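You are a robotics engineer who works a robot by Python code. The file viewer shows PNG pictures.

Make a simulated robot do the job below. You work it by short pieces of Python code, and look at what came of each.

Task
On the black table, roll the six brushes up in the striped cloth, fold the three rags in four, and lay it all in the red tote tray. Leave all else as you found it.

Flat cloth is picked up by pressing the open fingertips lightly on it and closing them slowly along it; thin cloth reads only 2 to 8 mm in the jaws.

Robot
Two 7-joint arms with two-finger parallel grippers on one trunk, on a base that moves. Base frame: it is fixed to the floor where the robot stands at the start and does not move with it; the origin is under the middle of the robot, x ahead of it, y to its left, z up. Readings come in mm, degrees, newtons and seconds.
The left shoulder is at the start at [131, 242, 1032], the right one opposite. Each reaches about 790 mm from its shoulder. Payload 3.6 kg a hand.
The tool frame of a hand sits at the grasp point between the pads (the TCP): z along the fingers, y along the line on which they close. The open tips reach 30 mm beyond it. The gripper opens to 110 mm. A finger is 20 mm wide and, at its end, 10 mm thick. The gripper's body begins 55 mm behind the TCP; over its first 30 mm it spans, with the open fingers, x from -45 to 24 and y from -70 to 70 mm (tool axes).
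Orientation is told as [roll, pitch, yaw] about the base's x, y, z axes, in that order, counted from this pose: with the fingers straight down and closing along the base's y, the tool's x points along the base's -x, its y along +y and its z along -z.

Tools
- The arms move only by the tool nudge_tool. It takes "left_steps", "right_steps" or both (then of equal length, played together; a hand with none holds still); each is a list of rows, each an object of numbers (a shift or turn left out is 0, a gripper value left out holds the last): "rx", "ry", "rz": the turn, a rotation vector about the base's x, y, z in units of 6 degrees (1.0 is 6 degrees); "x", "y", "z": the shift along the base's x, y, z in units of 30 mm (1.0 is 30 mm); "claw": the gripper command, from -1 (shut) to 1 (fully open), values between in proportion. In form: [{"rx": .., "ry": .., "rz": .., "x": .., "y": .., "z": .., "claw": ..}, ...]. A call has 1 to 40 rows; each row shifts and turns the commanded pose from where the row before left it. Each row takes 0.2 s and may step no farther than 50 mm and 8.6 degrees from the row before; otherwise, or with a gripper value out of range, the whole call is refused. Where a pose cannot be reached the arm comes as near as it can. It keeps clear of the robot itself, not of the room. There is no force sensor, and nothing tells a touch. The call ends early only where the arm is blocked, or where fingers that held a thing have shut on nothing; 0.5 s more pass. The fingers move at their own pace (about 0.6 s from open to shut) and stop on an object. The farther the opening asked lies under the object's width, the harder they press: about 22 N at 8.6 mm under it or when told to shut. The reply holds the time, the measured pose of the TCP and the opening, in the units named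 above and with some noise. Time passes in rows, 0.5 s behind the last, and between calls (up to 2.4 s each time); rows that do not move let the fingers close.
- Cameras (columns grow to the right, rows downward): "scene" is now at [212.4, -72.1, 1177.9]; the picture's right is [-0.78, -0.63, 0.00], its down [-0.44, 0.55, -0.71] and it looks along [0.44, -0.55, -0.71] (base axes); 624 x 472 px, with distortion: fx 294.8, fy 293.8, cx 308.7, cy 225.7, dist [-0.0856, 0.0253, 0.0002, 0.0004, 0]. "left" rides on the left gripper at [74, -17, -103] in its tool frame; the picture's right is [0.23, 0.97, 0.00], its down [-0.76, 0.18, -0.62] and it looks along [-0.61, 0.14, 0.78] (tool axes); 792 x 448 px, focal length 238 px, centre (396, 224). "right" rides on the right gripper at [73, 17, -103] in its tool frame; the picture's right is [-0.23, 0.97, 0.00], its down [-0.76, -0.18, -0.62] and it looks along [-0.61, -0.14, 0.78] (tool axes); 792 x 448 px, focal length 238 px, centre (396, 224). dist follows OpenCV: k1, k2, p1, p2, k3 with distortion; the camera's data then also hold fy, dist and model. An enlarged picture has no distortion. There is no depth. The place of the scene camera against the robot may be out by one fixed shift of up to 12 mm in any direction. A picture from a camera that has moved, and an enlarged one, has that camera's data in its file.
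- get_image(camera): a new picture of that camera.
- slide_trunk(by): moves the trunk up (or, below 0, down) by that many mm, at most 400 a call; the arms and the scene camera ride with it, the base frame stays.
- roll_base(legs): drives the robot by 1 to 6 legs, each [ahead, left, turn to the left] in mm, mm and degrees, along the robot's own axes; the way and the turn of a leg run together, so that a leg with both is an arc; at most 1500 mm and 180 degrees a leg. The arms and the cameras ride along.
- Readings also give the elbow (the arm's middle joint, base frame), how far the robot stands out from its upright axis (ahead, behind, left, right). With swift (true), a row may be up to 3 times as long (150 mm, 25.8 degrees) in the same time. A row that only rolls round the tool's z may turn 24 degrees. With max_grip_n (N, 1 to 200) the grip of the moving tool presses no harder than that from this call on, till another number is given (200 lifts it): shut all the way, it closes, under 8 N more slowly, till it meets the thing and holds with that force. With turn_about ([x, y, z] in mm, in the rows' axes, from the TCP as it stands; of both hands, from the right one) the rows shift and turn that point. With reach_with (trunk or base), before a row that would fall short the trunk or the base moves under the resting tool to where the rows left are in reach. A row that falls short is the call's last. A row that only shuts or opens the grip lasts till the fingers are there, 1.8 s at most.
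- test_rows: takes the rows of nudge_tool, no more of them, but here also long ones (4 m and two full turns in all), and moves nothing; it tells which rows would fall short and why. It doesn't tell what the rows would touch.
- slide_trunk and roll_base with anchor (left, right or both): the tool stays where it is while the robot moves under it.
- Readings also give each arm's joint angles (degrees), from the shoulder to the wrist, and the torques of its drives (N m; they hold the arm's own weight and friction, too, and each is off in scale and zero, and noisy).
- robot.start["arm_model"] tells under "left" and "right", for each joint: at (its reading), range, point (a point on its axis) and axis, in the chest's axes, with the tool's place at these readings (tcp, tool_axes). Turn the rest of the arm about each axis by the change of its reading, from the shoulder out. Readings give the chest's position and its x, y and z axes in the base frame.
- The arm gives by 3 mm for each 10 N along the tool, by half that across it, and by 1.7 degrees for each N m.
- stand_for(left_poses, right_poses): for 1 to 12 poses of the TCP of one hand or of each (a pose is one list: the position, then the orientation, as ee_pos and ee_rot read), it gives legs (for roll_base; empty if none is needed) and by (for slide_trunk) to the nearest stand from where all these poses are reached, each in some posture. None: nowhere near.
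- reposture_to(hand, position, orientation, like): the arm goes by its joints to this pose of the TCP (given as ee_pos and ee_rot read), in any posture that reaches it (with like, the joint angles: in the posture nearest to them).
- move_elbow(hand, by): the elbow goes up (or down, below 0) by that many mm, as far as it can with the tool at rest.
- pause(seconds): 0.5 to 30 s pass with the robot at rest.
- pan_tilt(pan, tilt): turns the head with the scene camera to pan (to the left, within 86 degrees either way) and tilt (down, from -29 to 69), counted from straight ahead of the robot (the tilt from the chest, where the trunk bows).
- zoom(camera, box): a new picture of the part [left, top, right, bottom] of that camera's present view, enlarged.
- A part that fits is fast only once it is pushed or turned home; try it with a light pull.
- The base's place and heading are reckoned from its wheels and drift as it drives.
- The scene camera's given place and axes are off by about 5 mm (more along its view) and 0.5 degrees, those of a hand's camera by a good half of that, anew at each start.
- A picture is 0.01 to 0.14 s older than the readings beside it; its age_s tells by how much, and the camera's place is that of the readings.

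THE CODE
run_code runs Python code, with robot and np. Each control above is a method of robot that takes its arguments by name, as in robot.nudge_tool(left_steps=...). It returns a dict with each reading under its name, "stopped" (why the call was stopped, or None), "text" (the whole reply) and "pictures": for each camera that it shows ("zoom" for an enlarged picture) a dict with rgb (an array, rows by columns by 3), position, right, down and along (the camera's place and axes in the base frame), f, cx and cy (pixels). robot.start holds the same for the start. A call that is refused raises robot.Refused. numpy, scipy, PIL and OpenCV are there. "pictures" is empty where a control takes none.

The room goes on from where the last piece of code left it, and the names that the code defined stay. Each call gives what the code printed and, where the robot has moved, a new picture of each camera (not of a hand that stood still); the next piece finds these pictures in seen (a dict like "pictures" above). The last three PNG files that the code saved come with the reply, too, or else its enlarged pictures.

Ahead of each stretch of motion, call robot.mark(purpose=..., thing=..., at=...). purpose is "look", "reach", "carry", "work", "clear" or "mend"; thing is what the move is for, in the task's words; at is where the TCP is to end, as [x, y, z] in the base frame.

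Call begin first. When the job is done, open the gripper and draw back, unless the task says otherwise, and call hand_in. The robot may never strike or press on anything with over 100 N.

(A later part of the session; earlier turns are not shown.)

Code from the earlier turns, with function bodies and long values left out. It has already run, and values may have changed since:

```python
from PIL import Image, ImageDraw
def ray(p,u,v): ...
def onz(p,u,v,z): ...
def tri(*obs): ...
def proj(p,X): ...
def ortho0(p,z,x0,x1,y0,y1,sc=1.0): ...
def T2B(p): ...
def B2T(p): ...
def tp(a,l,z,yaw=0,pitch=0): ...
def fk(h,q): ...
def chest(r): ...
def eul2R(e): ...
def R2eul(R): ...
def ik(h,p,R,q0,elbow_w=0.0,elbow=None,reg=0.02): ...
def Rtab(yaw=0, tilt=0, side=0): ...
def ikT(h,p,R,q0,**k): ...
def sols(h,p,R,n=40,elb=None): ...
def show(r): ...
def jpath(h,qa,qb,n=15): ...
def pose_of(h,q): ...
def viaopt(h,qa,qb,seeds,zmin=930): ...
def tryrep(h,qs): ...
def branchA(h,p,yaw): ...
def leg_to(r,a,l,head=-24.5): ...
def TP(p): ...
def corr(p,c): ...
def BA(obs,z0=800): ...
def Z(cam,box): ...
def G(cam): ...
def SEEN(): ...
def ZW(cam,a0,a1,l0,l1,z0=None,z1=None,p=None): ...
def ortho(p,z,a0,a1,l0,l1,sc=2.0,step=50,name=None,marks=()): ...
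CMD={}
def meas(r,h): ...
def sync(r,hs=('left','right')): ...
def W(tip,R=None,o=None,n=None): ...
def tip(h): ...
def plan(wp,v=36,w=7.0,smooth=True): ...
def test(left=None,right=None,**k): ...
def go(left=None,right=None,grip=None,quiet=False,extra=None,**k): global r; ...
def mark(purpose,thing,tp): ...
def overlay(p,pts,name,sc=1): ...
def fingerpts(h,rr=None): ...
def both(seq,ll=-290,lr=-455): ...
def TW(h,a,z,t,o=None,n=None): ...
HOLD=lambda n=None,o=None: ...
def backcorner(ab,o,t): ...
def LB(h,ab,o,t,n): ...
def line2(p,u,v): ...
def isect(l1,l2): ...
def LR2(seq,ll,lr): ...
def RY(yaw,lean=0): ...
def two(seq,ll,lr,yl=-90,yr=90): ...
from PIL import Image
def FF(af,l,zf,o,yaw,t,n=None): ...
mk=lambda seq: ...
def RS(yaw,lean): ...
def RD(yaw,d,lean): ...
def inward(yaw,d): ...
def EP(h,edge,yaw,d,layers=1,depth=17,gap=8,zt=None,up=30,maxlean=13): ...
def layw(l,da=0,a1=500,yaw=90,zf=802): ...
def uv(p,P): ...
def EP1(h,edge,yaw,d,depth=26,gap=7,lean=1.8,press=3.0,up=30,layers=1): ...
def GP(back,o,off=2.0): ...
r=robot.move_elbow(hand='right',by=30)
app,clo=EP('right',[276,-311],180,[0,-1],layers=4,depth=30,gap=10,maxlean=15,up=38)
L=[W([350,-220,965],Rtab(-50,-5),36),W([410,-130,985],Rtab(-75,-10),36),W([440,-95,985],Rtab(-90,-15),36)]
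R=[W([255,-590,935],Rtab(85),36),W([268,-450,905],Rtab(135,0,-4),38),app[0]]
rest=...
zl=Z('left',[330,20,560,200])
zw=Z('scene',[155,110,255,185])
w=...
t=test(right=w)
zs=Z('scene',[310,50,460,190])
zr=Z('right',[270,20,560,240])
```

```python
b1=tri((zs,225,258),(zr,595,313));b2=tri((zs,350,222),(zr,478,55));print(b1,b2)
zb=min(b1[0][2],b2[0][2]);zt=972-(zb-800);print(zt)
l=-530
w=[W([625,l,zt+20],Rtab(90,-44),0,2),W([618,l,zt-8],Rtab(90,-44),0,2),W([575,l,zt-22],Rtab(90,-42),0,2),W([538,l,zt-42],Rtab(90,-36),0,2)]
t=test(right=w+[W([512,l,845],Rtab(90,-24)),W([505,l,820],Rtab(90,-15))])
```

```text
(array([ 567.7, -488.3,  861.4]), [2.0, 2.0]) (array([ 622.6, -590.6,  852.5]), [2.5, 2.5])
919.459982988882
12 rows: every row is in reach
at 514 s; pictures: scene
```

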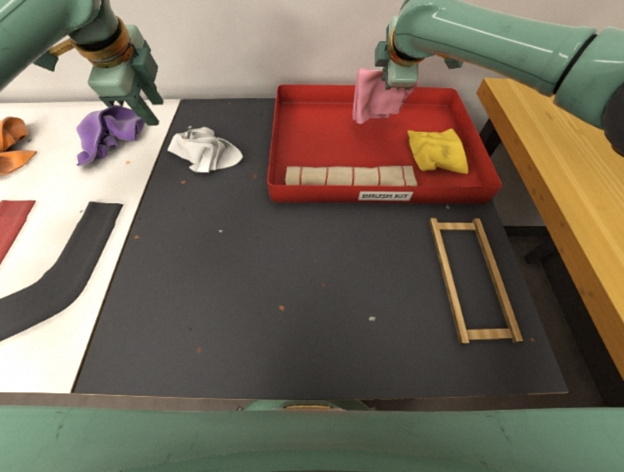

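```python
w=[W([628,l,zt+20],Rtab(72,-44),0,3),W([622,l,zt-8],Rtab(72,-44),0,1),W([578,l,zt-20],Rtab(76,-42),0,1),W([545,l,zt-34],Rtab(82,-38),0,2)]
t=test(right=w);assert 'every row' in t
mark('carry','pink rag',[505,l,820])
go(right=w)
zs=Z('scene',[320,70,450,190]);Image.fromarray(zs['rgb']).save('a.png')
zr=Z('right',[270,0,560,240]);Image.fromarray(zr['rgb']).save('b.png')
zl2=Z('left',[300,220,520,290]);Image.fromarray(zl2['rgb']).save('c.png')
```

```text
8 rows: every row is in reach
right tip [ 545.2 -529.7  885.6] err [0.4 0.3 0.2] 0.4 open 4.2 q [90, 25, -99, 73, 68, -63, 0] elb [ 205. -721. 1134.] tq [17.21, -0.09, 5.43, 0.18]
at 517 s; pictures: scene, right, a.png, b.png, c.png
```

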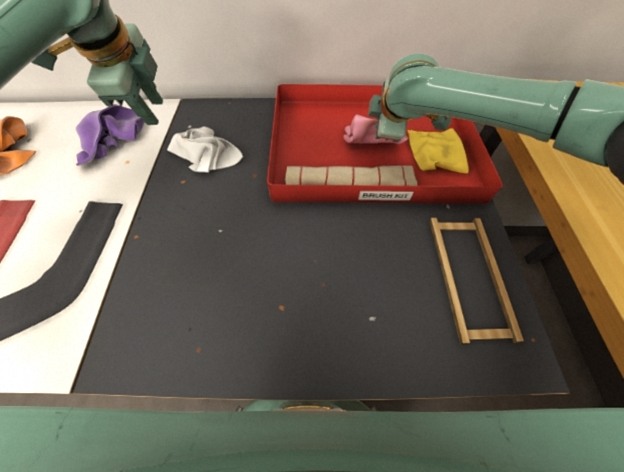

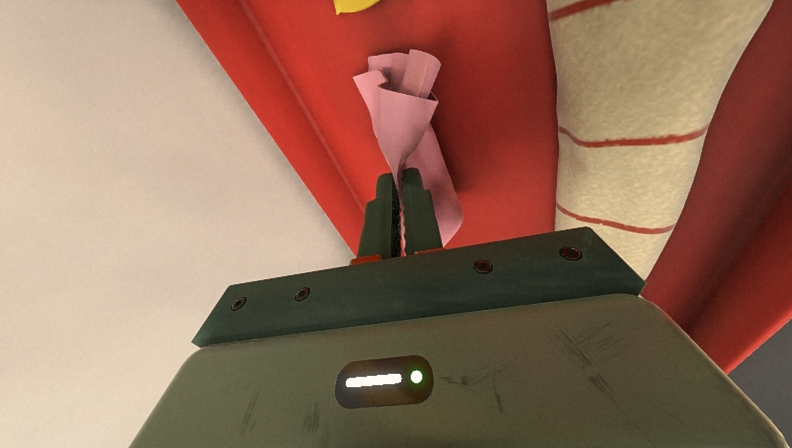

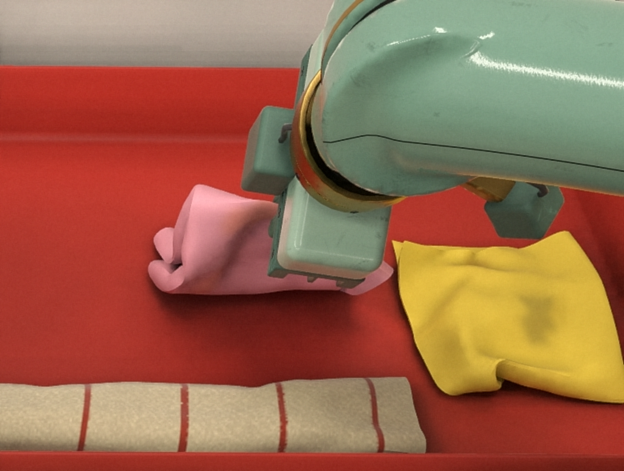

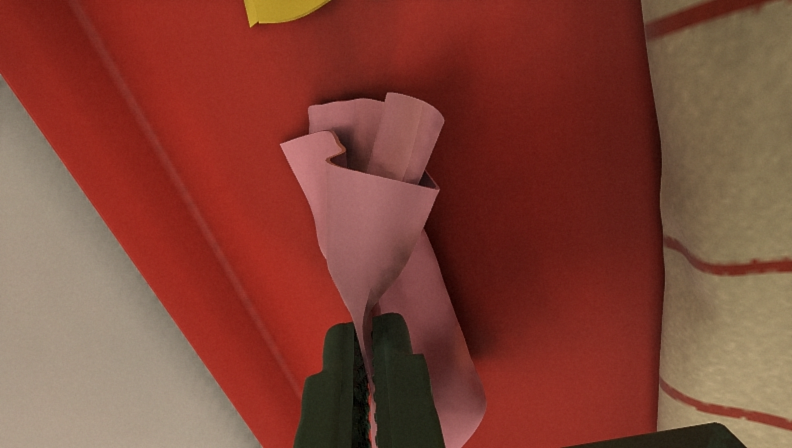

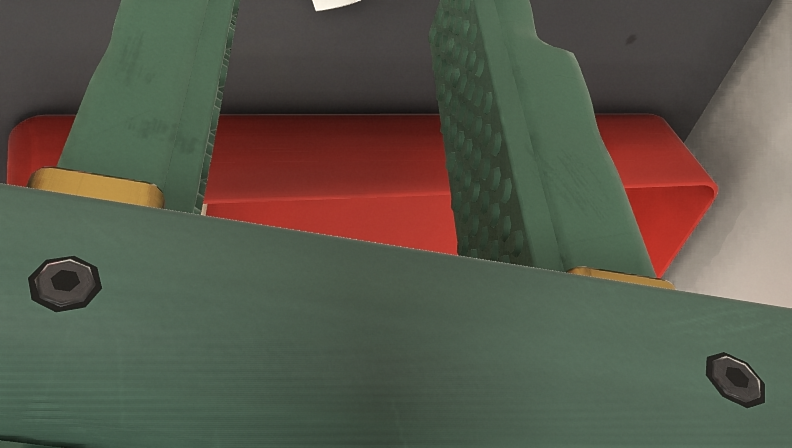

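```python
zs=Z('scene',[335,105,395,150]);Image.fromarray(zs['rgb']).save('a.png')
for z in (802,815): print(onz(zs,95,300,z),onz(zs,105,215,z),onz(zs,200,400,z),onz(zr,283,145,z),onz(zr,310,106,z),onz(zr,485,405,z))
```

```text
[ 601.1 -458.1  802. ] [ 634.2 -462.6  802. ] [ 564.5 -482.3  802. ] [ 637.3 -585.8  802. ] [ 610.8 -595.6  802. ] [ 564.4 -425.9  802. ]
[ 585.6 -455.9  815. ] [ 617.9 -460.2  815. ] [ 549.9 -479.4  815. ] [ 623.  -586.9  815. ] [ 598.4 -596.   815. ] [ 555.5 -438.9  815. ]
at 517 s; pictures: a.png
```

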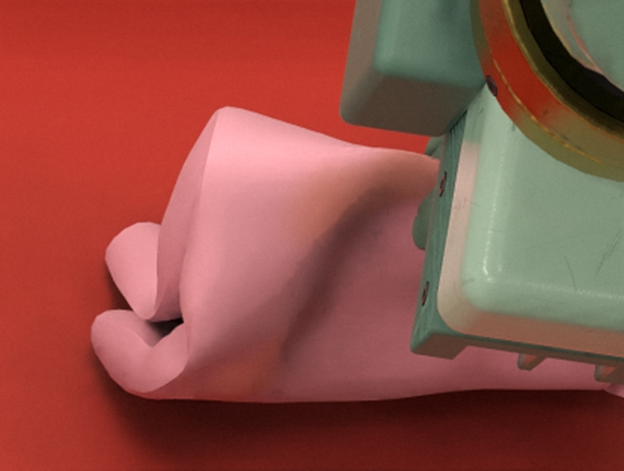

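```python
w=[W([516,l,862],Rtab(87,-30),0,2),W([505,l,836],Rtab(90,-22),0,2),W([508,l,819],Rtab(90,-17),0,2)]
t=test(right=w);assert 'every row' in t
go(right=w)
zr=Z('right',[230,20,520,240]);Image.fromarray(zr['rgb']).save('c.png')
CMD['right'][2]=4
mark('clear','pink rag',[470,-560,940])
go(right=[W([497,l,824],Rtab(90,-12),34,4),W([496,l,880],Rtab(90,-8),None,2),W([470,-560,945],Rtab(88,-8),None,2)])
zs=Z('scene',[320,100,490,200]);Image.fromarray(zs['rgb']).save('a.png')
zr=Z('right',[200,0,480,240]);Image.fromarray(zr['rgb']).save('b.png')
```

```text
6 rows: every row is in reach
right tip [ 508.2 -530.1  819.8] err [ 0.3 -0.2  0.8] 0.4 open 4.2 q [85, 18, -97, 56, 94, -72, -26] elb [ 212. -682. 1112.] tq [17.01, 0.57, 4.23, 0.78]
right tip [ 470.3 -560.1  945.9] err [ 0.4 -0.1  0.9] 0.5 open 34.2 q [98, 27, -94, 69, 115, -96, -17] elb [ 206. -729. 1184.] tq [16.82, 0.11, 5.24, -0.26]
at 521 s; pictures: scene, right, c.png, a.png, b.png
```

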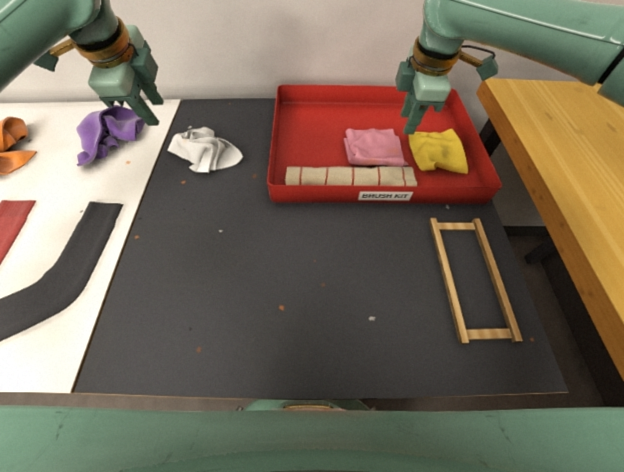

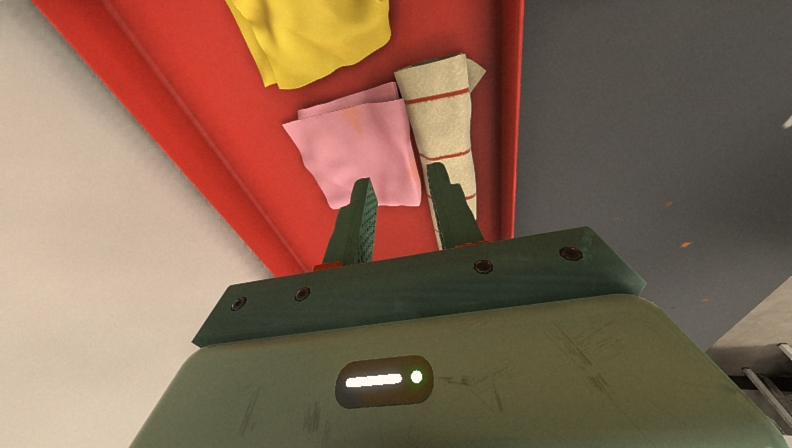

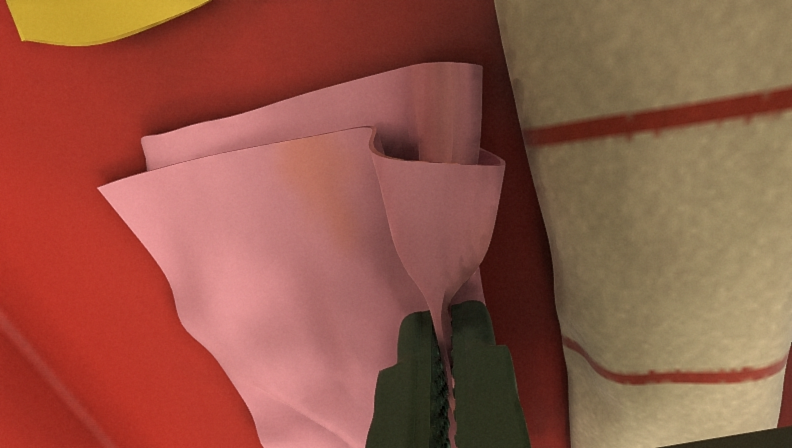

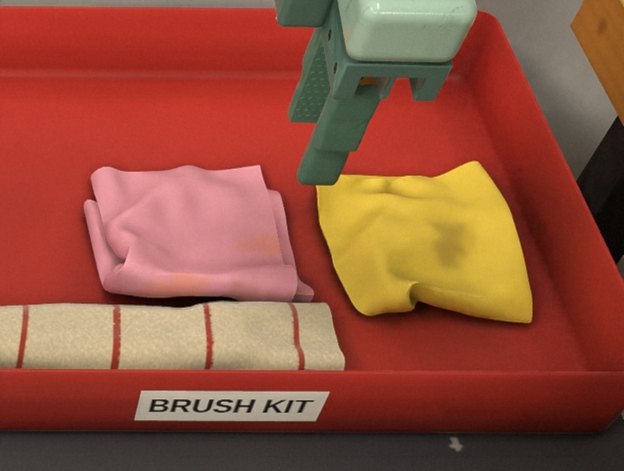

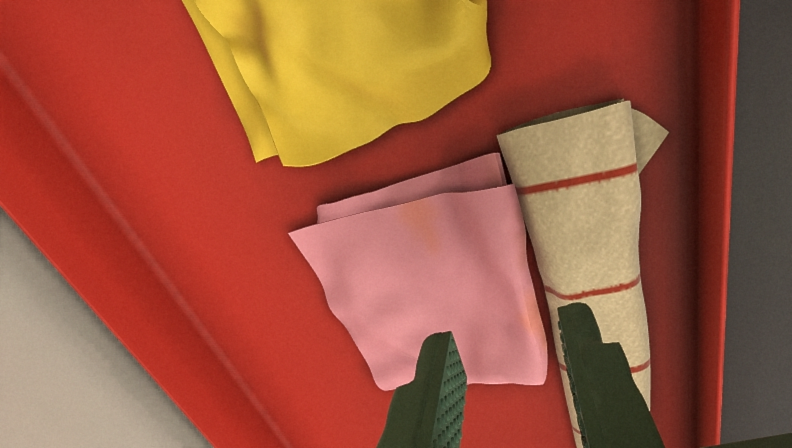

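```python
zw=Z('scene',[160,112,250,182]);Image.fromarray(zw['rgb']).save('a.png')
zl=Z('left',[355,35,500,205]);Image.fromarray(zl['rgb']).save('b.png')
ortho(zl,800,440,680,-240,10,sc=3.6,name='c.png')
```

```text
at 521 s; pictures: a.png, b.png, c.png
```

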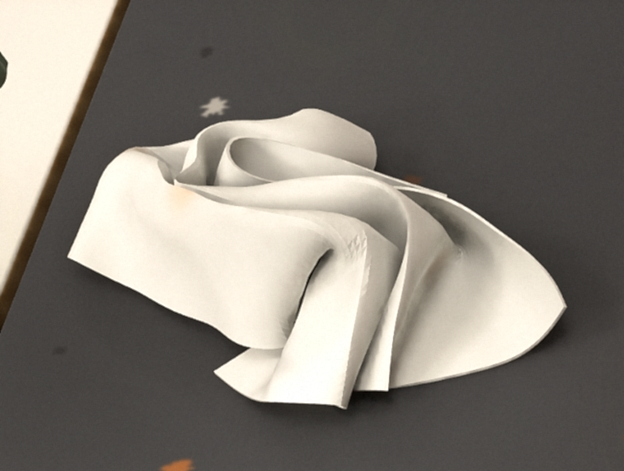

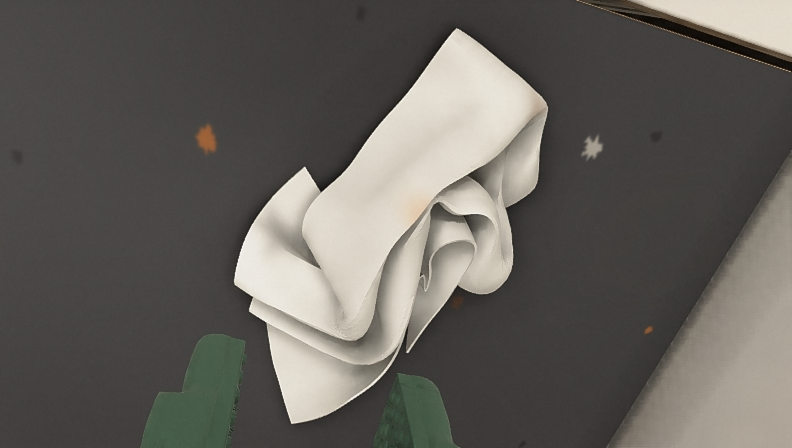

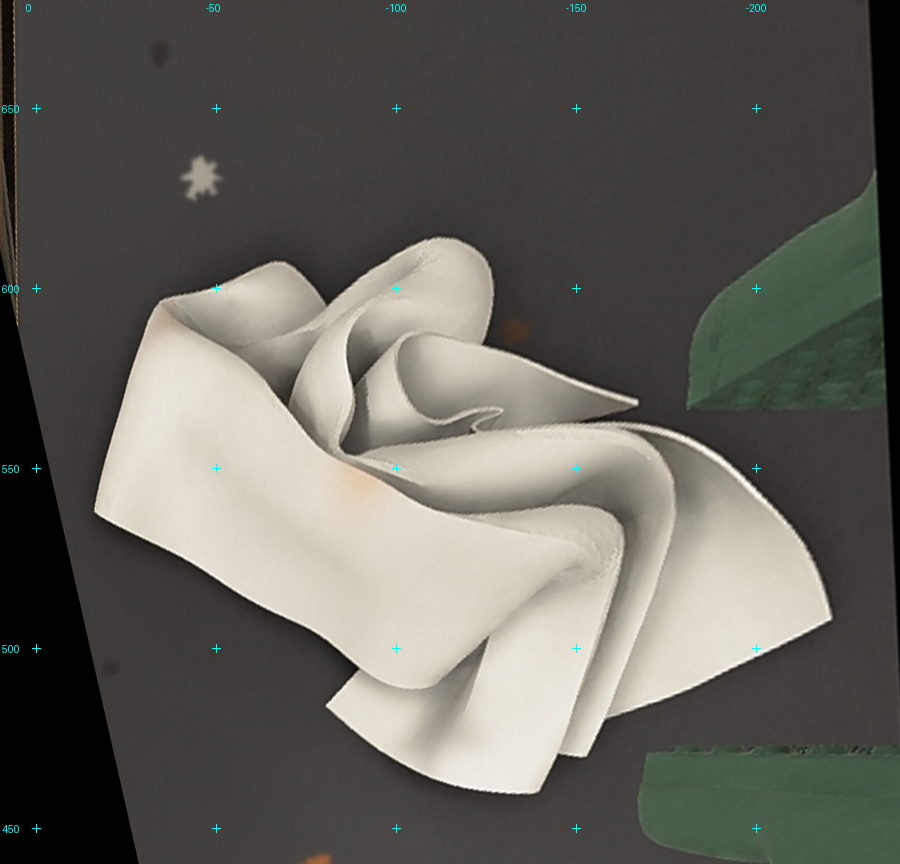

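```python
print('P1',tri((zw,566,307),(zl,292,423)))
print('P2',tri((zw,215,373),(zl,305,167)))
print('pleat1',tri((zw,346,408),(zl,235,284)))
print('pleat2',tri((zw,388,391),(zl,249,310)))
print('P3',tri((zw,447,193),(zl,408,352)))
print('Q',tri((zw,69,257),(zl,457,29)))
def match(pa,A,pb,curve):
    best=None
    c=np.array(curve,float);t=np.linspace(0,len(c)-1,80)
    for q in np.stack([np.interp(t,np.arange(len(c)),c[:,k]) for k in (0,1)],1):
        P,e=tri((pa,*A),(pb,*q))
        if best is None or e[0]<best[1]: best=(P,e[0])
    return np.round(best[0],1),best[1]
sc=[(566,307),(545,340),(515,364),(480,372),(440,379),(390,388)]
for A in ((287,403),(281,380),(273,350)): print('edge1',match(zl,A,zw,sc))
sc=[(215,373),(235,388),(257,401),(300,405),(346,408)]
for A in ((285,186),(262,212),(245,243)): print('edge2',match(zl,A,zw,sc))
sc=[(566,307),(555,280),(520,240),(470,208),(447,196)]
for A in ((320,415),(350,402)): print('side1',match(zl,A,zw,sc))
print('overhang',match(zl,(303,228),zw,[(240,340),(260,349),(280,348),(295,325)]))
lw=W([480,-70,840],Rtab(-120,-20,-10))
for sd in (0,25,45):
    for tl in (0,-25):
        print(sd,tl,end=' ');test(right=[W([490,-330,930],Rtab(100,tl,sd)),W([500,-207,815],Rtab(113,tl,sd))],left=[lw,lw])
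```

```text
P1 (array([ 503.4, -211.7,  813.5]), [0.2, 0.2])
P2 (array([484.9, -80.8, 797.1]), [0.6, 0.6])
pleat1 (array([ 459.1, -136.9,  806.4]), [0.2, 0.2])
pleat2 (array([ 468.7, -150. ,  805.1]), [0.2, 0.2])
P3 (array([ 559.6, -159.1,  816.8]), [0.3, 0.3])
Q (array([535.4, -16.3, 806.1]), [0.3, 0.3])
edge1 (array([ 501.2, -204.6,  803.7]), 0.1)
edge1 (array([ 497.4, -194.5,  795.1]), 0.1)
edge1 (array([ 489.5, -176.9,  793.3]), 0.1)
edge2 (array([480.5, -93.1, 787. ]), 0.0)
edge2 (array([ 468.2, -103.3,  799.5]), 0.1)
edge2 (array([ 461.2, -117. ,  805.6]), 0.1)
side1 (array([ 518.3, -203.9,  815.7]), 0.1)
side1 (array([ 530.2, -188.8,  824.4]), 0.0)
overhang (array([ 487.4, -105.4,  807.1]), 0.0)
0 0 12 rows: right hand would fall short: row 5, 6, 7, 8, 9, 10, 11, 12 (row 5: the arm is stretched; short by 6.0 mm and 0.0 degrees; no clear posture reaches the last pose from here; it does with the base 71.0 mm ahead and 71.0 to the left and the trunk moved by -300.0; with reach_with the robot looks for a place from which the rows are in reach)
0 -25 12 rows: right hand would fall short: row 10, 11, 12 (row 10: joint 2 at its end (1 is at the shoulder); short by 32.0 mm and 2.0 degrees; the last pose is in reach with the trunk moved by -250.0 mm; with reach_with the robot looks for a place from which the rows are in reach)
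25 0 12 rows: right hand would fall short: row 7, 8, 9, 10, 11, 12 (row 7: the arm is stretched; short by 13.0 mm and 2.0 degrees; the last pose is in reach with the trunk moved by -200.0 mm; with reach_with the robot looks for a place from which the rows are in reach)
25 -25 12 rows: right hand would fall short: row 12 (row 12: joint 2 at its end (1 is at the shoulder); short by 27.0 mm and 2.0 degrees; the last pose is in reach with the trunk moved by -150.0 mm; with reach_with the robot looks for a place from which the rows are in reach)
45 0 12 rows: right hand would fall short: row 8, 9, 10, 11, 12 (row 8: the arm is stretched; short by 15.0 mm and 1.0 degrees; the last pose is in reach with the trunk moved by -250.0 mm; with reach_with the robot looks for a place from which the rows are in reach)
45 -25 12 rows: every row is in reach
at 521 s; pictures: scene
```

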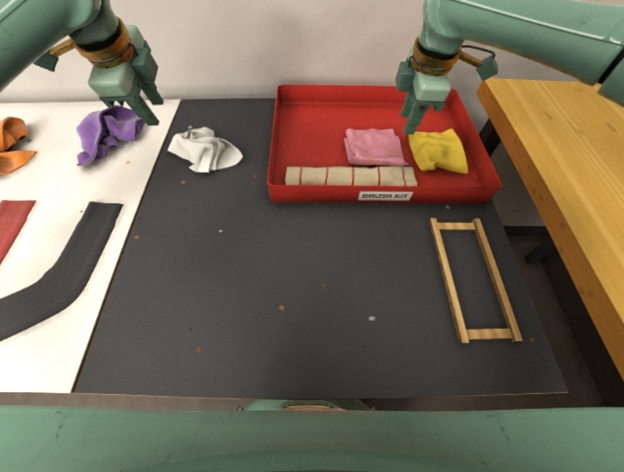

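```python
app,clo=EP1('left',[500.5,-202.5],112.6,[1,0],depth=19,gap=9,lean=3.0,press=2.8,up=40)
L=[W([462,-135,950],Rtab(-140,-10),32),W([485,-175,900],Rtab(-195,-6),30),app[0]]
RW=[W([400,-570,975],Rtab(90,-5,10)),W([320,-560,975],Rtab(92,0,25)),W([280,-540,965],RD(100,[-0.17,0.98],40),32)]
rest=app[1:]+[W([470,-200,900],Rtab(-250)),W([380,-215,1050],Rtab(-255)),W([290,-240,1150],Rtab(-258))]
t=test(left=L+rest,right=RW+[HOLD()]*len(rest))
```

```text
40 rows: left hand would fall short: row 22, 23, 24, 25, 40 (row 22: joint 7 at its end (1 is at the shoulder); short by 6.0 mm and 4.0 degrees; another posture of the arm reaches the last pose; with reach_with the robot looks for a place from which the rows are in reach)
at 521 s; pictures: scene
```

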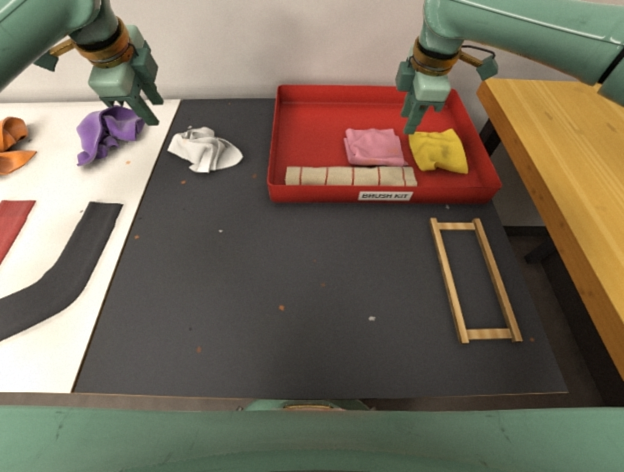

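```python
app,clo=EP1('left',[501.5,-205],130,[1,0],depth=20,gap=11,lean=3.0,press=2.8,up=40)
L=[W([462,-135,950],Rtab(-135,-10),32),W([485,-178,900],Rtab(-185,-6),31),app[0]]
rest=app[1:]+[W([470,-200,900],Rtab(-232)),W([380,-215,1050],Rtab(-240)),W([290,-240,1150],Rtab(-250))]
t=test(left=L+rest,right=RW+[HOLD()]*len(rest))
assert 'every row' in t
mark('reach','white rag',app[-1]['tip'])
go(left=L,right=RW)
zl=Z('left',[300,60,500,230]);Image.fromarray(zl['rgb']).save('a.png')
zw=Z('scene',[190,105,280,175]);Image.fromarray(zw['rgb']).save('b.png')
```

```text
38 rows: left hand would fall short: row 22, 23 (row 22: joint 7 at its end (1 is at the shoulder); short by 11.0 mm and 5.0 degrees; another posture of the arm reaches the last pose; with reach_with the robot looks for a place from which the rows are in reach)
Traceback (most recent call last):
  File "code205", line 5, in <module>
    assert 'every row' in t
           ^^^^^^^^^^^^^^^^
AssertionError
at 521 s; pictures: scene
```

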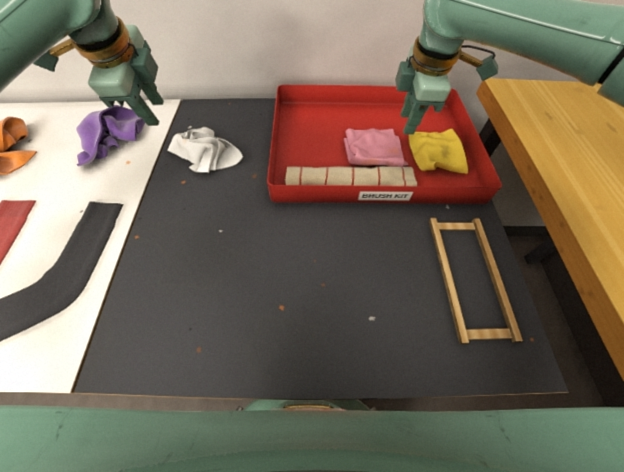

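```python
for yaw,tl in ((-67,-3),(-200,-3),(-215,-3),(-230,-12),(-230,-20),(-247,-20),(41,-3),(41,-15)):
    mid=(-90+yaw)/2
    print(yaw,tl,end=' ');test(left=[W([470,-160,920],Rtab(mid,-10)),W([505,-202,840],Rtab(yaw,tl)),W([505,-202,797],Rtab(yaw,tl))])
```

```text
-67 -3 8 rows: left hand would fall short: row 8 (row 8: the arm is stretched; short by 11.0 mm and 0.0 degrees; the last pose is in reach with the trunk moved by -100.0 mm; with reach_with the robot looks for a place from which the rows are in reach)
-200 -3 18 rows: left hand would fall short: row 18 (row 18: the arm is stretched; short by 9.0 mm and 0.0 degrees; the last pose is in reach with the trunk moved by -100.0 mm; with reach_with the robot looks for a place from which the rows are in reach)
-215 -3 20 rows: left hand would fall short: row 20 (row 20: joint 7 at its end (1 is at the shoulder); short by 12.0 mm and 0.0 degrees; the last pose is in reach with the trunk moved by -100.0 mm; with reach_with the robot looks for a place from which the rows are in reach)
-230 -12 24 rows: left hand would fall short: row 24 (row 24: joint 7 at its end (1 is at the shoulder); short by 6.0 mm and 0.0 degrees; another posture of the arm reaches the last pose; with reach_with the robot looks for a place from which the rows are in reach)
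-230 -20 24 rows: every row is in reach
-247 -20 26 rows: left hand would fall short: row 24, 25, 26 (row 24: joint 7 at its end (1 is at the shoulder); short by 10.0 mm and 6.0 degrees; another posture of the arm reaches the last pose; with reach_with the robot looks for a place from which the rows are in reach)
41 -3 22 rows: left hand would fall short: row 22 (row 22: the arm is stretched; short by 10.0 mm and 0.0 degrees; the last pose is in reach with the trunk moved by -100.0 mm; with reach_with the robot looks for a place from which the rows are in reach)
41 -15 22 rows: every row is in reach
at 521 s; pictures: scene
```

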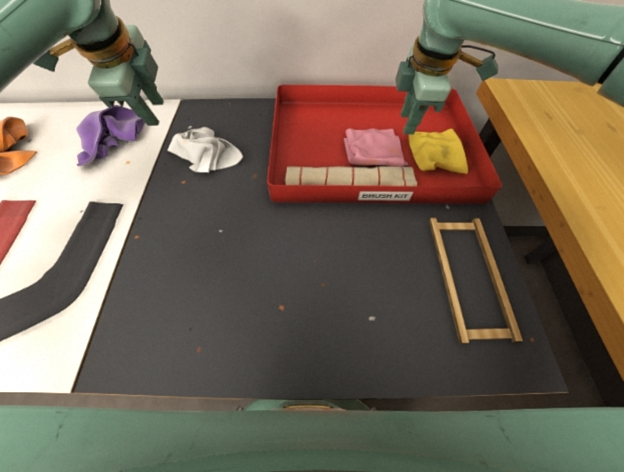

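```python
Rw=Rtab(38,-15)
L=[W([465,-130,950],Rtab(-50,-15),32),W([492,-175,900],Rtab(0,-15),30),W([503,-200,845],Rw,29)]
dn=[W([513.3,-199.8,803.5],Rw,29,3)]
rest=dn+[W([470,-200,900],Rtab(42,-10)),W([380,-215,1050],Rtab(55)),W([290,-240,1150],Rtab(70)),W([280,-320,1084],Rtab(80))]
t=test(left=L+rest,right=RW+[HOLD()]*len(rest))
assert 'every row' in t
mark('reach','white rag',[513,-200,803])
go(left=L,right=RW)
zl=Z('left',[300,60,500,230]);Image.fromarray(zl['rgb']).save('a.png')
zw=Z('scene',[190,105,280,175]);Image.fromarray(zw['rgb']).save('b.png')
print([np.round(proj(zl,np.array(p))) for p in ([503.4,-211.7,813.5],[518.3,-203.9,815.7],[530.2,-188.8,824.4])])
```

```text
39 rows: every row is in reach
left tip [ 502.9 -200.4  844.3] err [ 0.  -0.4 -0.7] 0.5 open 28.1 q [74, 19, -66, 59, 82, -94, 102] elb [ 196.  -56. 1070.] tq [16.55, 0.25, 5.44, 3.3]
right tip [ 279.9 -540.4  965.6] err [-0.  -0.4  0.6] 0.3 open 31.2 q [84, 61, -82, 108, 138, -78, -39] elb [  89. -872. 1147.] tq [12.31, 1.0, 5.62, 1.14]
[array([376., 229.]), array([352., 281.]), array([349., 354.])]
at 525 s; pictures: scene, right, left, a.png, b.png
```

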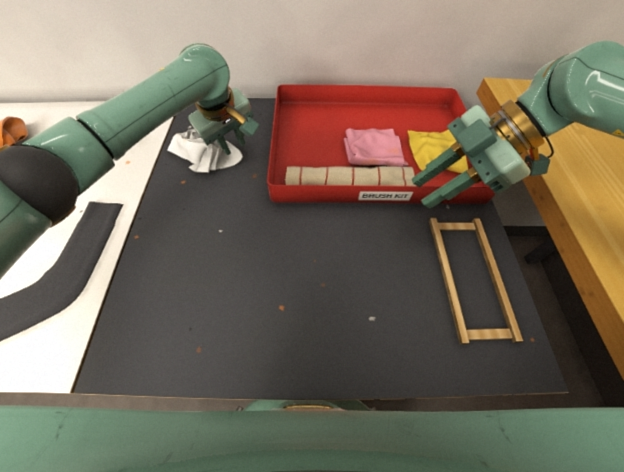

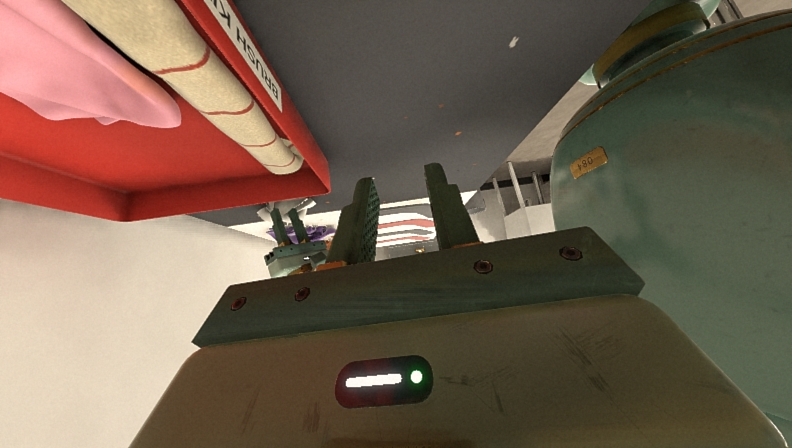

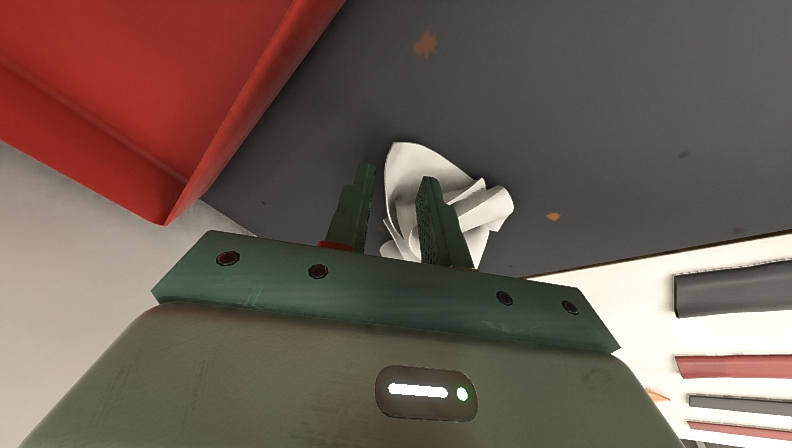

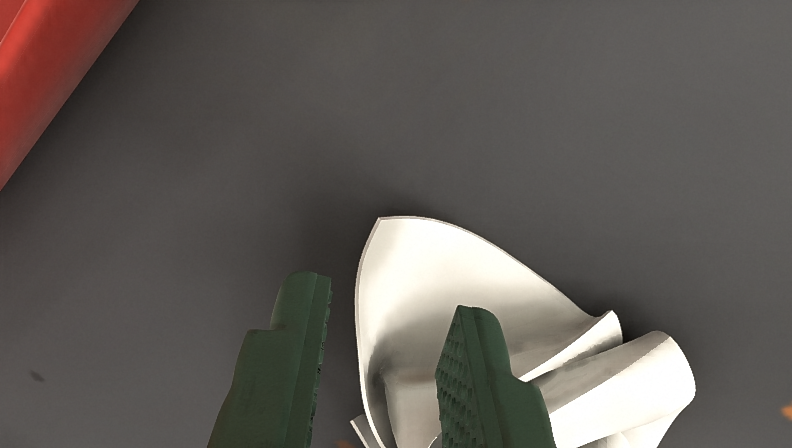

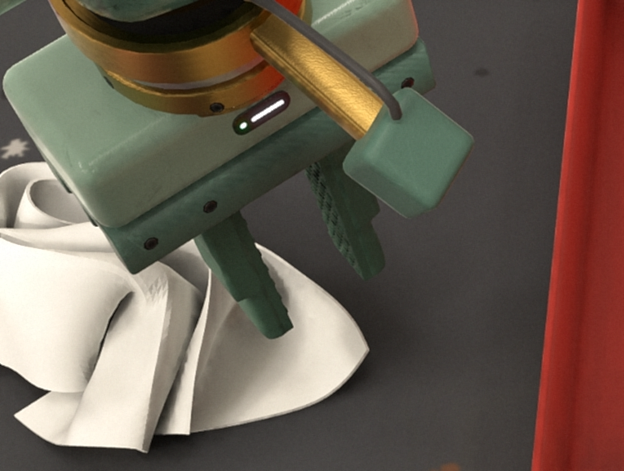

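```python
go(left=[W([511,-201.5,803.5],Rw,29,3)])
go(left=[W([507,-196.5,802],Rw,0,7),HOLD(1,0),W([507,-196.5,805],Rw,0,2)],smooth=False)
zl=Z('left',[330,110,470,220]);Image.fromarray(zl['rgb']).save('c.png')
assert r['left_opening']>1.2
mark('work','white rag',[285,-260,1140])
w=[W([495,-190,880],Rtab(40,-12),0),W([460,-175,1010],Rtab(46,-8),0),W([380,-200,1135],Rtab(56,0),0),W([300,-235,1150],Rtab(66,0),0,4),W([285,-260,1140],Rtab(70,0),0,3)]
t=test(left=w);assert 'every row' in t
go(left=w)
r=robot.pause(seconds=1.5)
zs=Z('scene',[150,60,350,290]);zr=Z('right',[320,90,500,270]);zl=Z('left',[320,30,480,200])
Image.fromarray(zs['rgb']).save('a.png');Image.fromarray(zr['rgb']).save('b.png');Image.fromarray(zl['rgb']).save('d.png')
```

```text
left tip [ 510.8 -200.9  803.8] err [-0.   0.6  0.3] 0.5 open 28.1 q [72, 14, -66, 49, 77, -86, 95] elb [ 196.  -78. 1058.] tq [15.9, -0.61, 4.25, 3.32]
left tip [ 507.  -196.4  804.6] err [ 0.2  0.  -0.4] 0.5 open 1.9 q [71, 16, -66, 51, 78, -86, 96] elb [ 193.  -70. 1056.] tq [17.39, -0.81, 5.09, 2.92]
19 rows: every row is in reach
left tip [ 285.  -260.2 1140.1] err [ 0.1 -0.2  0.1] 0.2 open 1.9 q [139, 28, -110, 100, 157, -103, 167] elb [ 140.   -9. 1366.] tq [11.83, -0.19, 6.27, -3.77]
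at 536 s; pictures: scene, left, a.png, b.png, d.png
```

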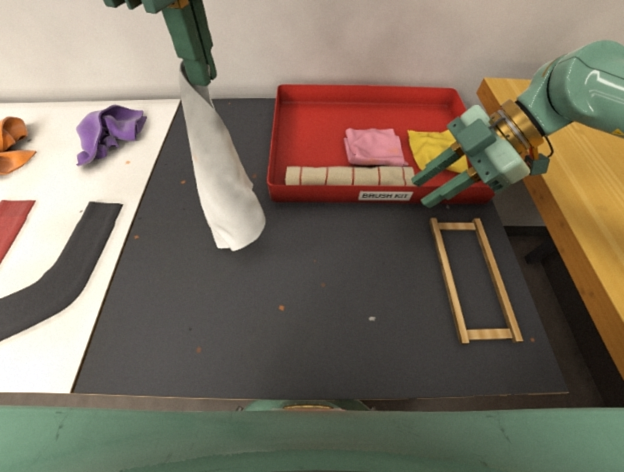

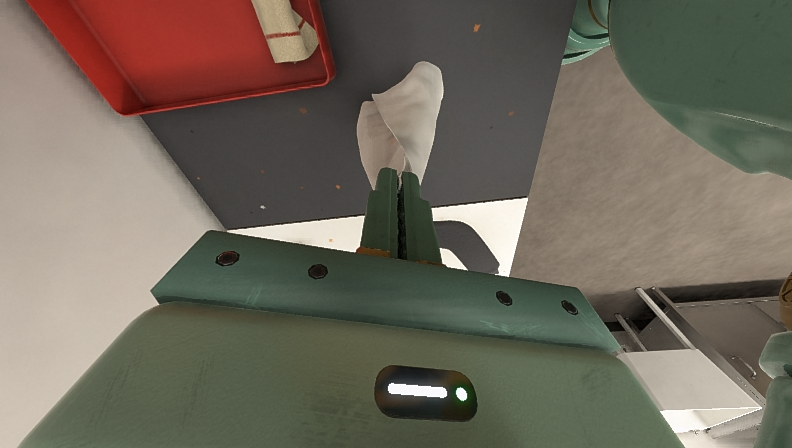

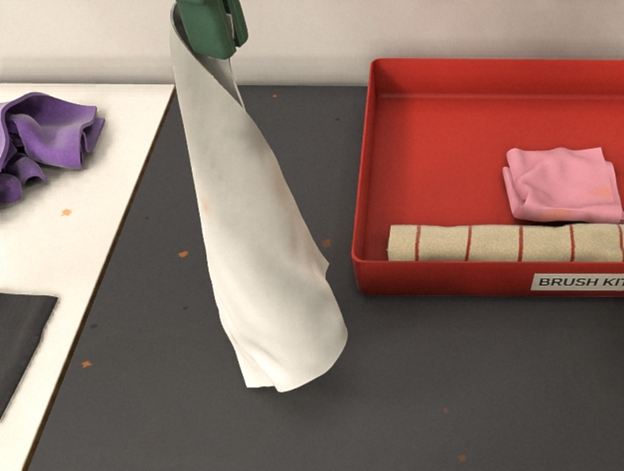

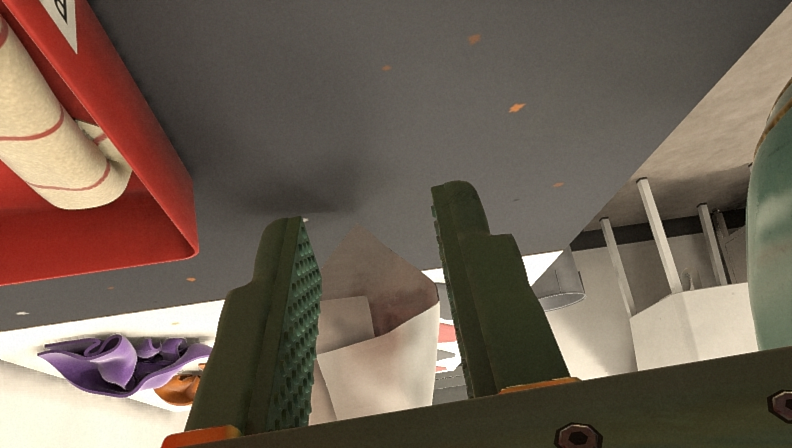

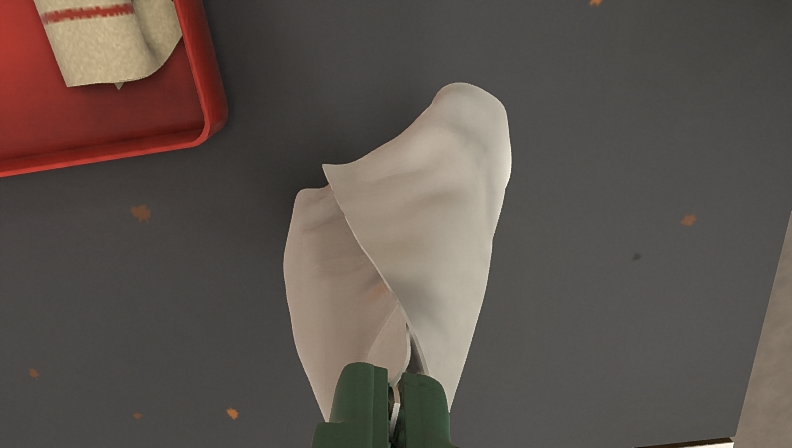

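```python
w=[W([300,-250,1142],Rtab(25),0,7),W([312,-252,1128],Rtab(-12),0,6),W([305,-270,1102],Rtab(-20),0,2),W([275,-318,1092],Rtab(-24),0,4)]
t=test(left=w);assert 'every row' in t
mark('work','white rag',[275,-318,1092])
go(left=w)
r=robot.pause(seconds=1.5)
zs=Z('scene',[210,120,350,290]);zr=Z('right',[320,100,500,270]);zl=Z('left',[320,30,480,200])
Image.fromarray(zs['rgb']).save('a.png');Image.fromarray(zr['rgb']).save('b.png');Image.fromarray(zl['rgb']).save('c.png')
```

```text
19 rows: every row is in reach
left tip [ 275.4 -318.6 1092.5] err [ 0.5 -0.6  0.5] 0.4 open 1.9 q [115, 22, -87, 101, 147, -118, 97] elb [ 201.  -41. 1274.] tq [12.94, 0.63, 7.11, -1.78]
at 545 s; pictures: scene, left, a.png, b.png, c.png
```

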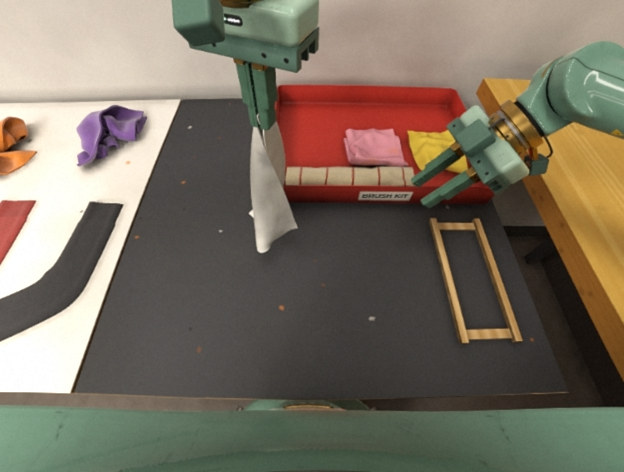

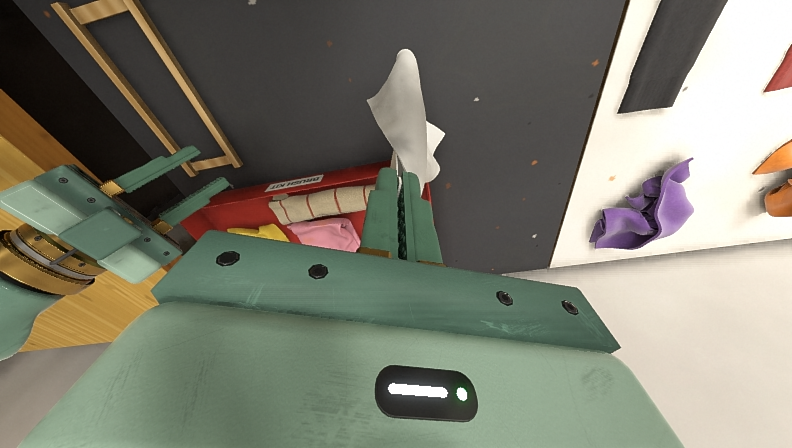

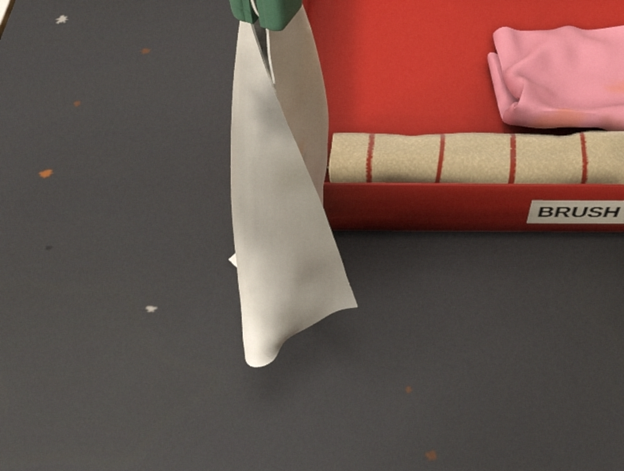

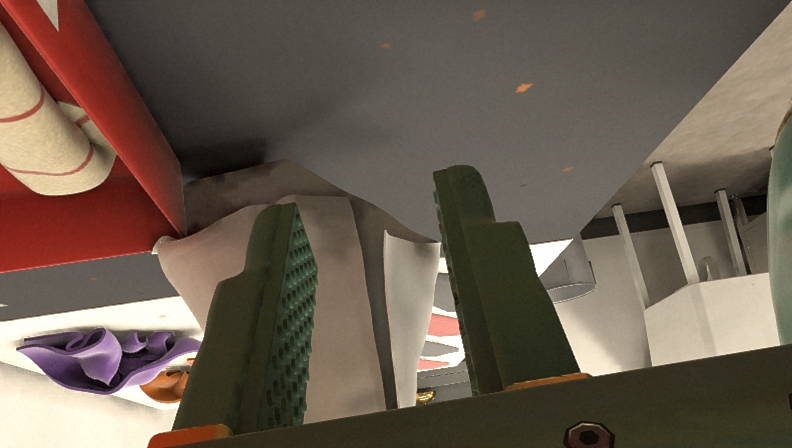

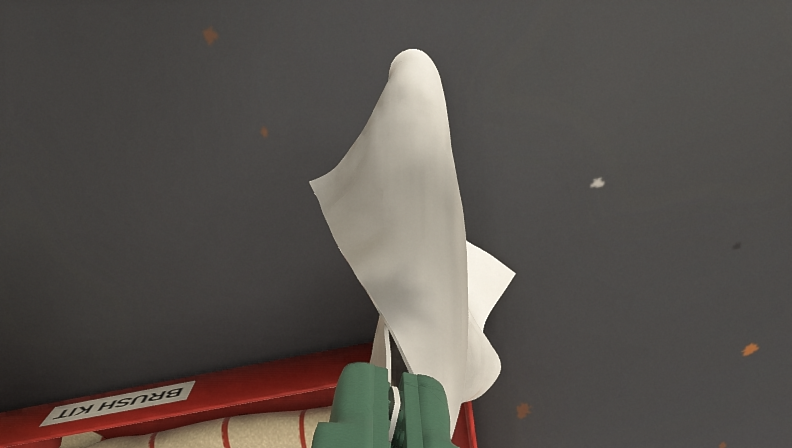

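```python
print(tri((zs,357,306),(zr,385,231),(zl,310,182)))
print(tri((zs,258,366),(zr,438,243),(zl,412,50)))
Image.fromarray(zs['rgb']).save('a.png');Image.fromarray(zr['rgb']).save('b.png');Image.fromarray(zl['rgb']).save('c.png')
```

```text
(array([ 255.7, -348.4,  893.5]), [4.3, 3.5, 1.0])
(array([ 216.2, -291.4,  886.3]), [3.2, 3.7, 1.6])
at 545 s; pictures: a.png, b.png, c.png
```

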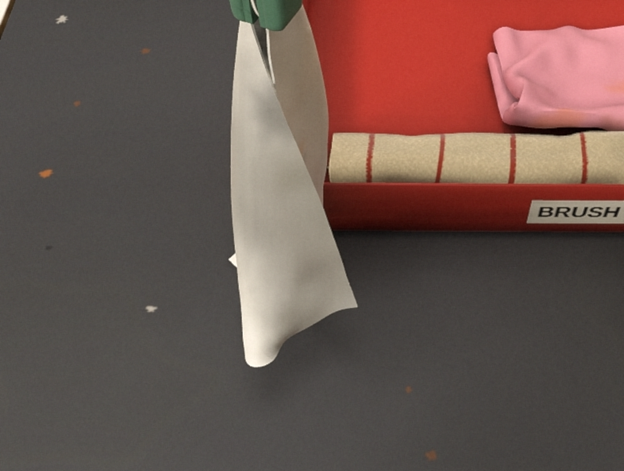

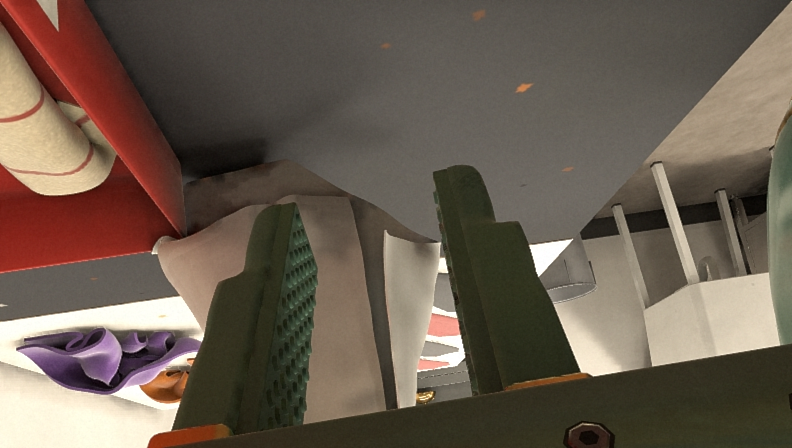

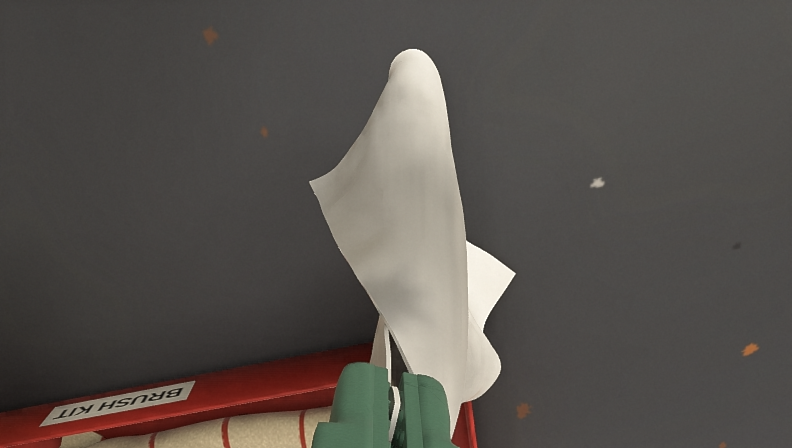

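```python
def curve3(p1,c1,p2,c2,extra=None):
    c2=np.array(c2,float);t=np.linspace(0,len(c2)-1,200);cc=np.stack([np.interp(t,np.arange(len(c2)),c2[:,i]) for i in (0,1)],1)
    for u,v in c1:
        best=min((tri((p1,u,v),(p2,a,b)) for a,b in cc[::2]),key=lambda x:sum(x[1]))
        print((u,v),best, proj(extra,best[0]) if extra else '')
print('side');curve3(zs,[(357,306),(346,272),(325,210),(300,145)],zr,[(385,231),(386,280),(390,330),(398,408),(402,448)],zl)
print('bottom');curve3(zs,[(357,306),(340,309),(320,318),(300,333),(280,350)],zr,[(385,231),(395,236),(405,240),(420,242),(438,243)],zl)
print('bottom');curve3(zs,[(357,306),(340,309),(320,318),(300,333),(280,350)],zl,[(310,182),(333,171),(355,140),(375,105),(390,78)],zr)
```

```text
side
(357, 306) (array([ 255.2, -348. ,  893.4]), [3.9, 3.9]) [310.9 178.3]
(346, 272) (array([ 261. , -343.1,  915.2]), [0.2, 0.2]) [320.4 200.1]
(325, 210) (array([ 264.8, -334.1,  970.1]), [0.1, 0.1]) [334.4 238.9]
(300, 145) (array([ 267.8, -324.8, 1016. ]), [1.1, 1.1]) [355.6 281.9]
bottom
(357, 306) (array([ 243.7, -349.8,  904.9]), [0.0, 0.0]) [298.1 156.5]
(340, 309) (array([ 244.2, -339.4,  900.6]), [0.0, 0.0]) [321.7 151.1]
(320, 318) (array([ 239.8, -327.4,  897.2]), [0.0, 0.0]) [345.8 133.2]
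(300, 333) (array([ 230.5, -315.8,  895. ]), [0.0, 0.0]) [366.9 102.9]
(280, 350) (array([ 221.4, -304. ,  891.8]), [0.8, 0.8]) [389.6  72. ]
bottom
(357, 306) (array([ 258.2, -348.5,  881.3]), [0.0, 0.0]) [381.4 206.9]
(340, 309) (array([ 255.8, -338. ,  881.5]), [0.1, 0.1]) [384.8 213.7]
(320, 318) (array([ 245.9, -326.4,  886.8]), [0.1, 0.1]) [401.6 227.3]
(300, 333) (array([ 234.7, -314.8,  887.7]), [0.0, 0.0]) [418.6 232.9]
(280, 350) (array([ 223.9, -303.8,  885.9]), [0.6, 0.6]) [433.  234.2]
at 545 s; pictures: none, as the robot has not moved
```

```python
u_=np.array([0.45,-0.89,0]);u_/=np.linalg.norm(u_);n_=np.array([-u_[1],u_[0],0])
Pf=np.array([250.5,-332,905.]);Rg=RD(117,-u_,58)
wp=[W(GP(45,32,16),Rg,32)]
t=test(right=wp)
if 'every row' in t:
    mark('reach','white rag',Pf)
    go(right=wp)
    zs=Z('scene',zs_box) if 'zs_box' in globals() else None
    zr=G('right');zl=G('left');s0=G('scene')
    print(proj(s0,Pf),proj(zr,Pf),proj(zl,Pf))
```

```text
5 rows: every row is in reach
right tip [ 268.  -365.6  929.9] err [0.5 0.6 1.1] 0.3 open 31.2 q [74, 32, -79, 90, 146, -75, -55] elb [ 171. -755. 1073.] tq [13.88, 0.49, 5.52, 2.51]
[284.9 226.4] [399.2 155.5] [379.2  92.6]
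at 548 s; pictures: scene, right
```

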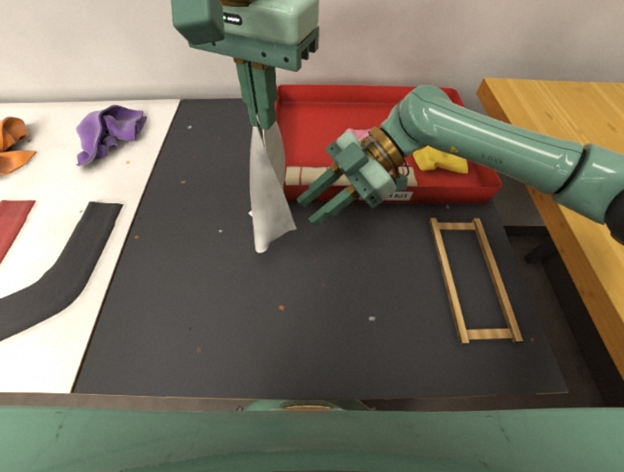

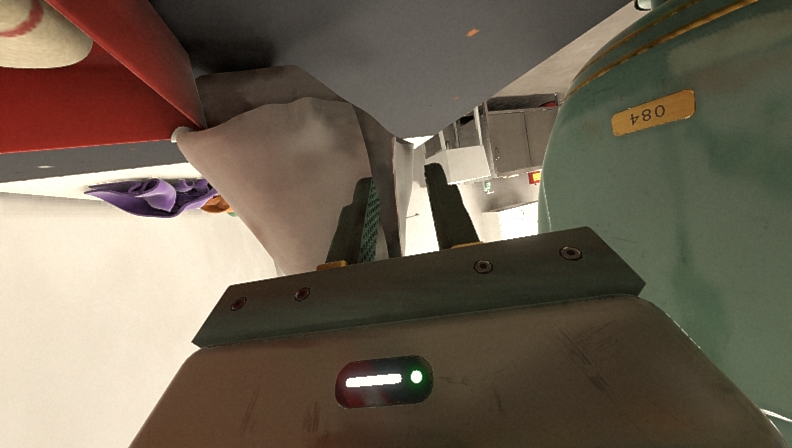

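```python
zr=Z('right',[320,110,480,230]);zl=Z('left',[300,30,460,150]);zs=Z('scene',[240,180,350,262])
def ann(p,name,pts,col=(255,0,255)):
    im=Image.fromarray(p['rgb']);d=ImageDraw.Draw(im)
    for X in pts:
        u,v=proj(p,X);d.ellipse([u-3,v-3,u+3,v+3],outline=col)
    im.save(name)
pts=[GP(0,32,16)+Rg[:,1]*s*16+Rg[:,0]*x for s in(-1,1) for x in(-10,10)]+[Pf]+fingerpts('right')
ann(zr,'a.png',pts);ann(zl,'b.png',pts);ann(zs,'c.png',pts)
```

```text
at 548 s; pictures: a.png, b.png, c.png
```

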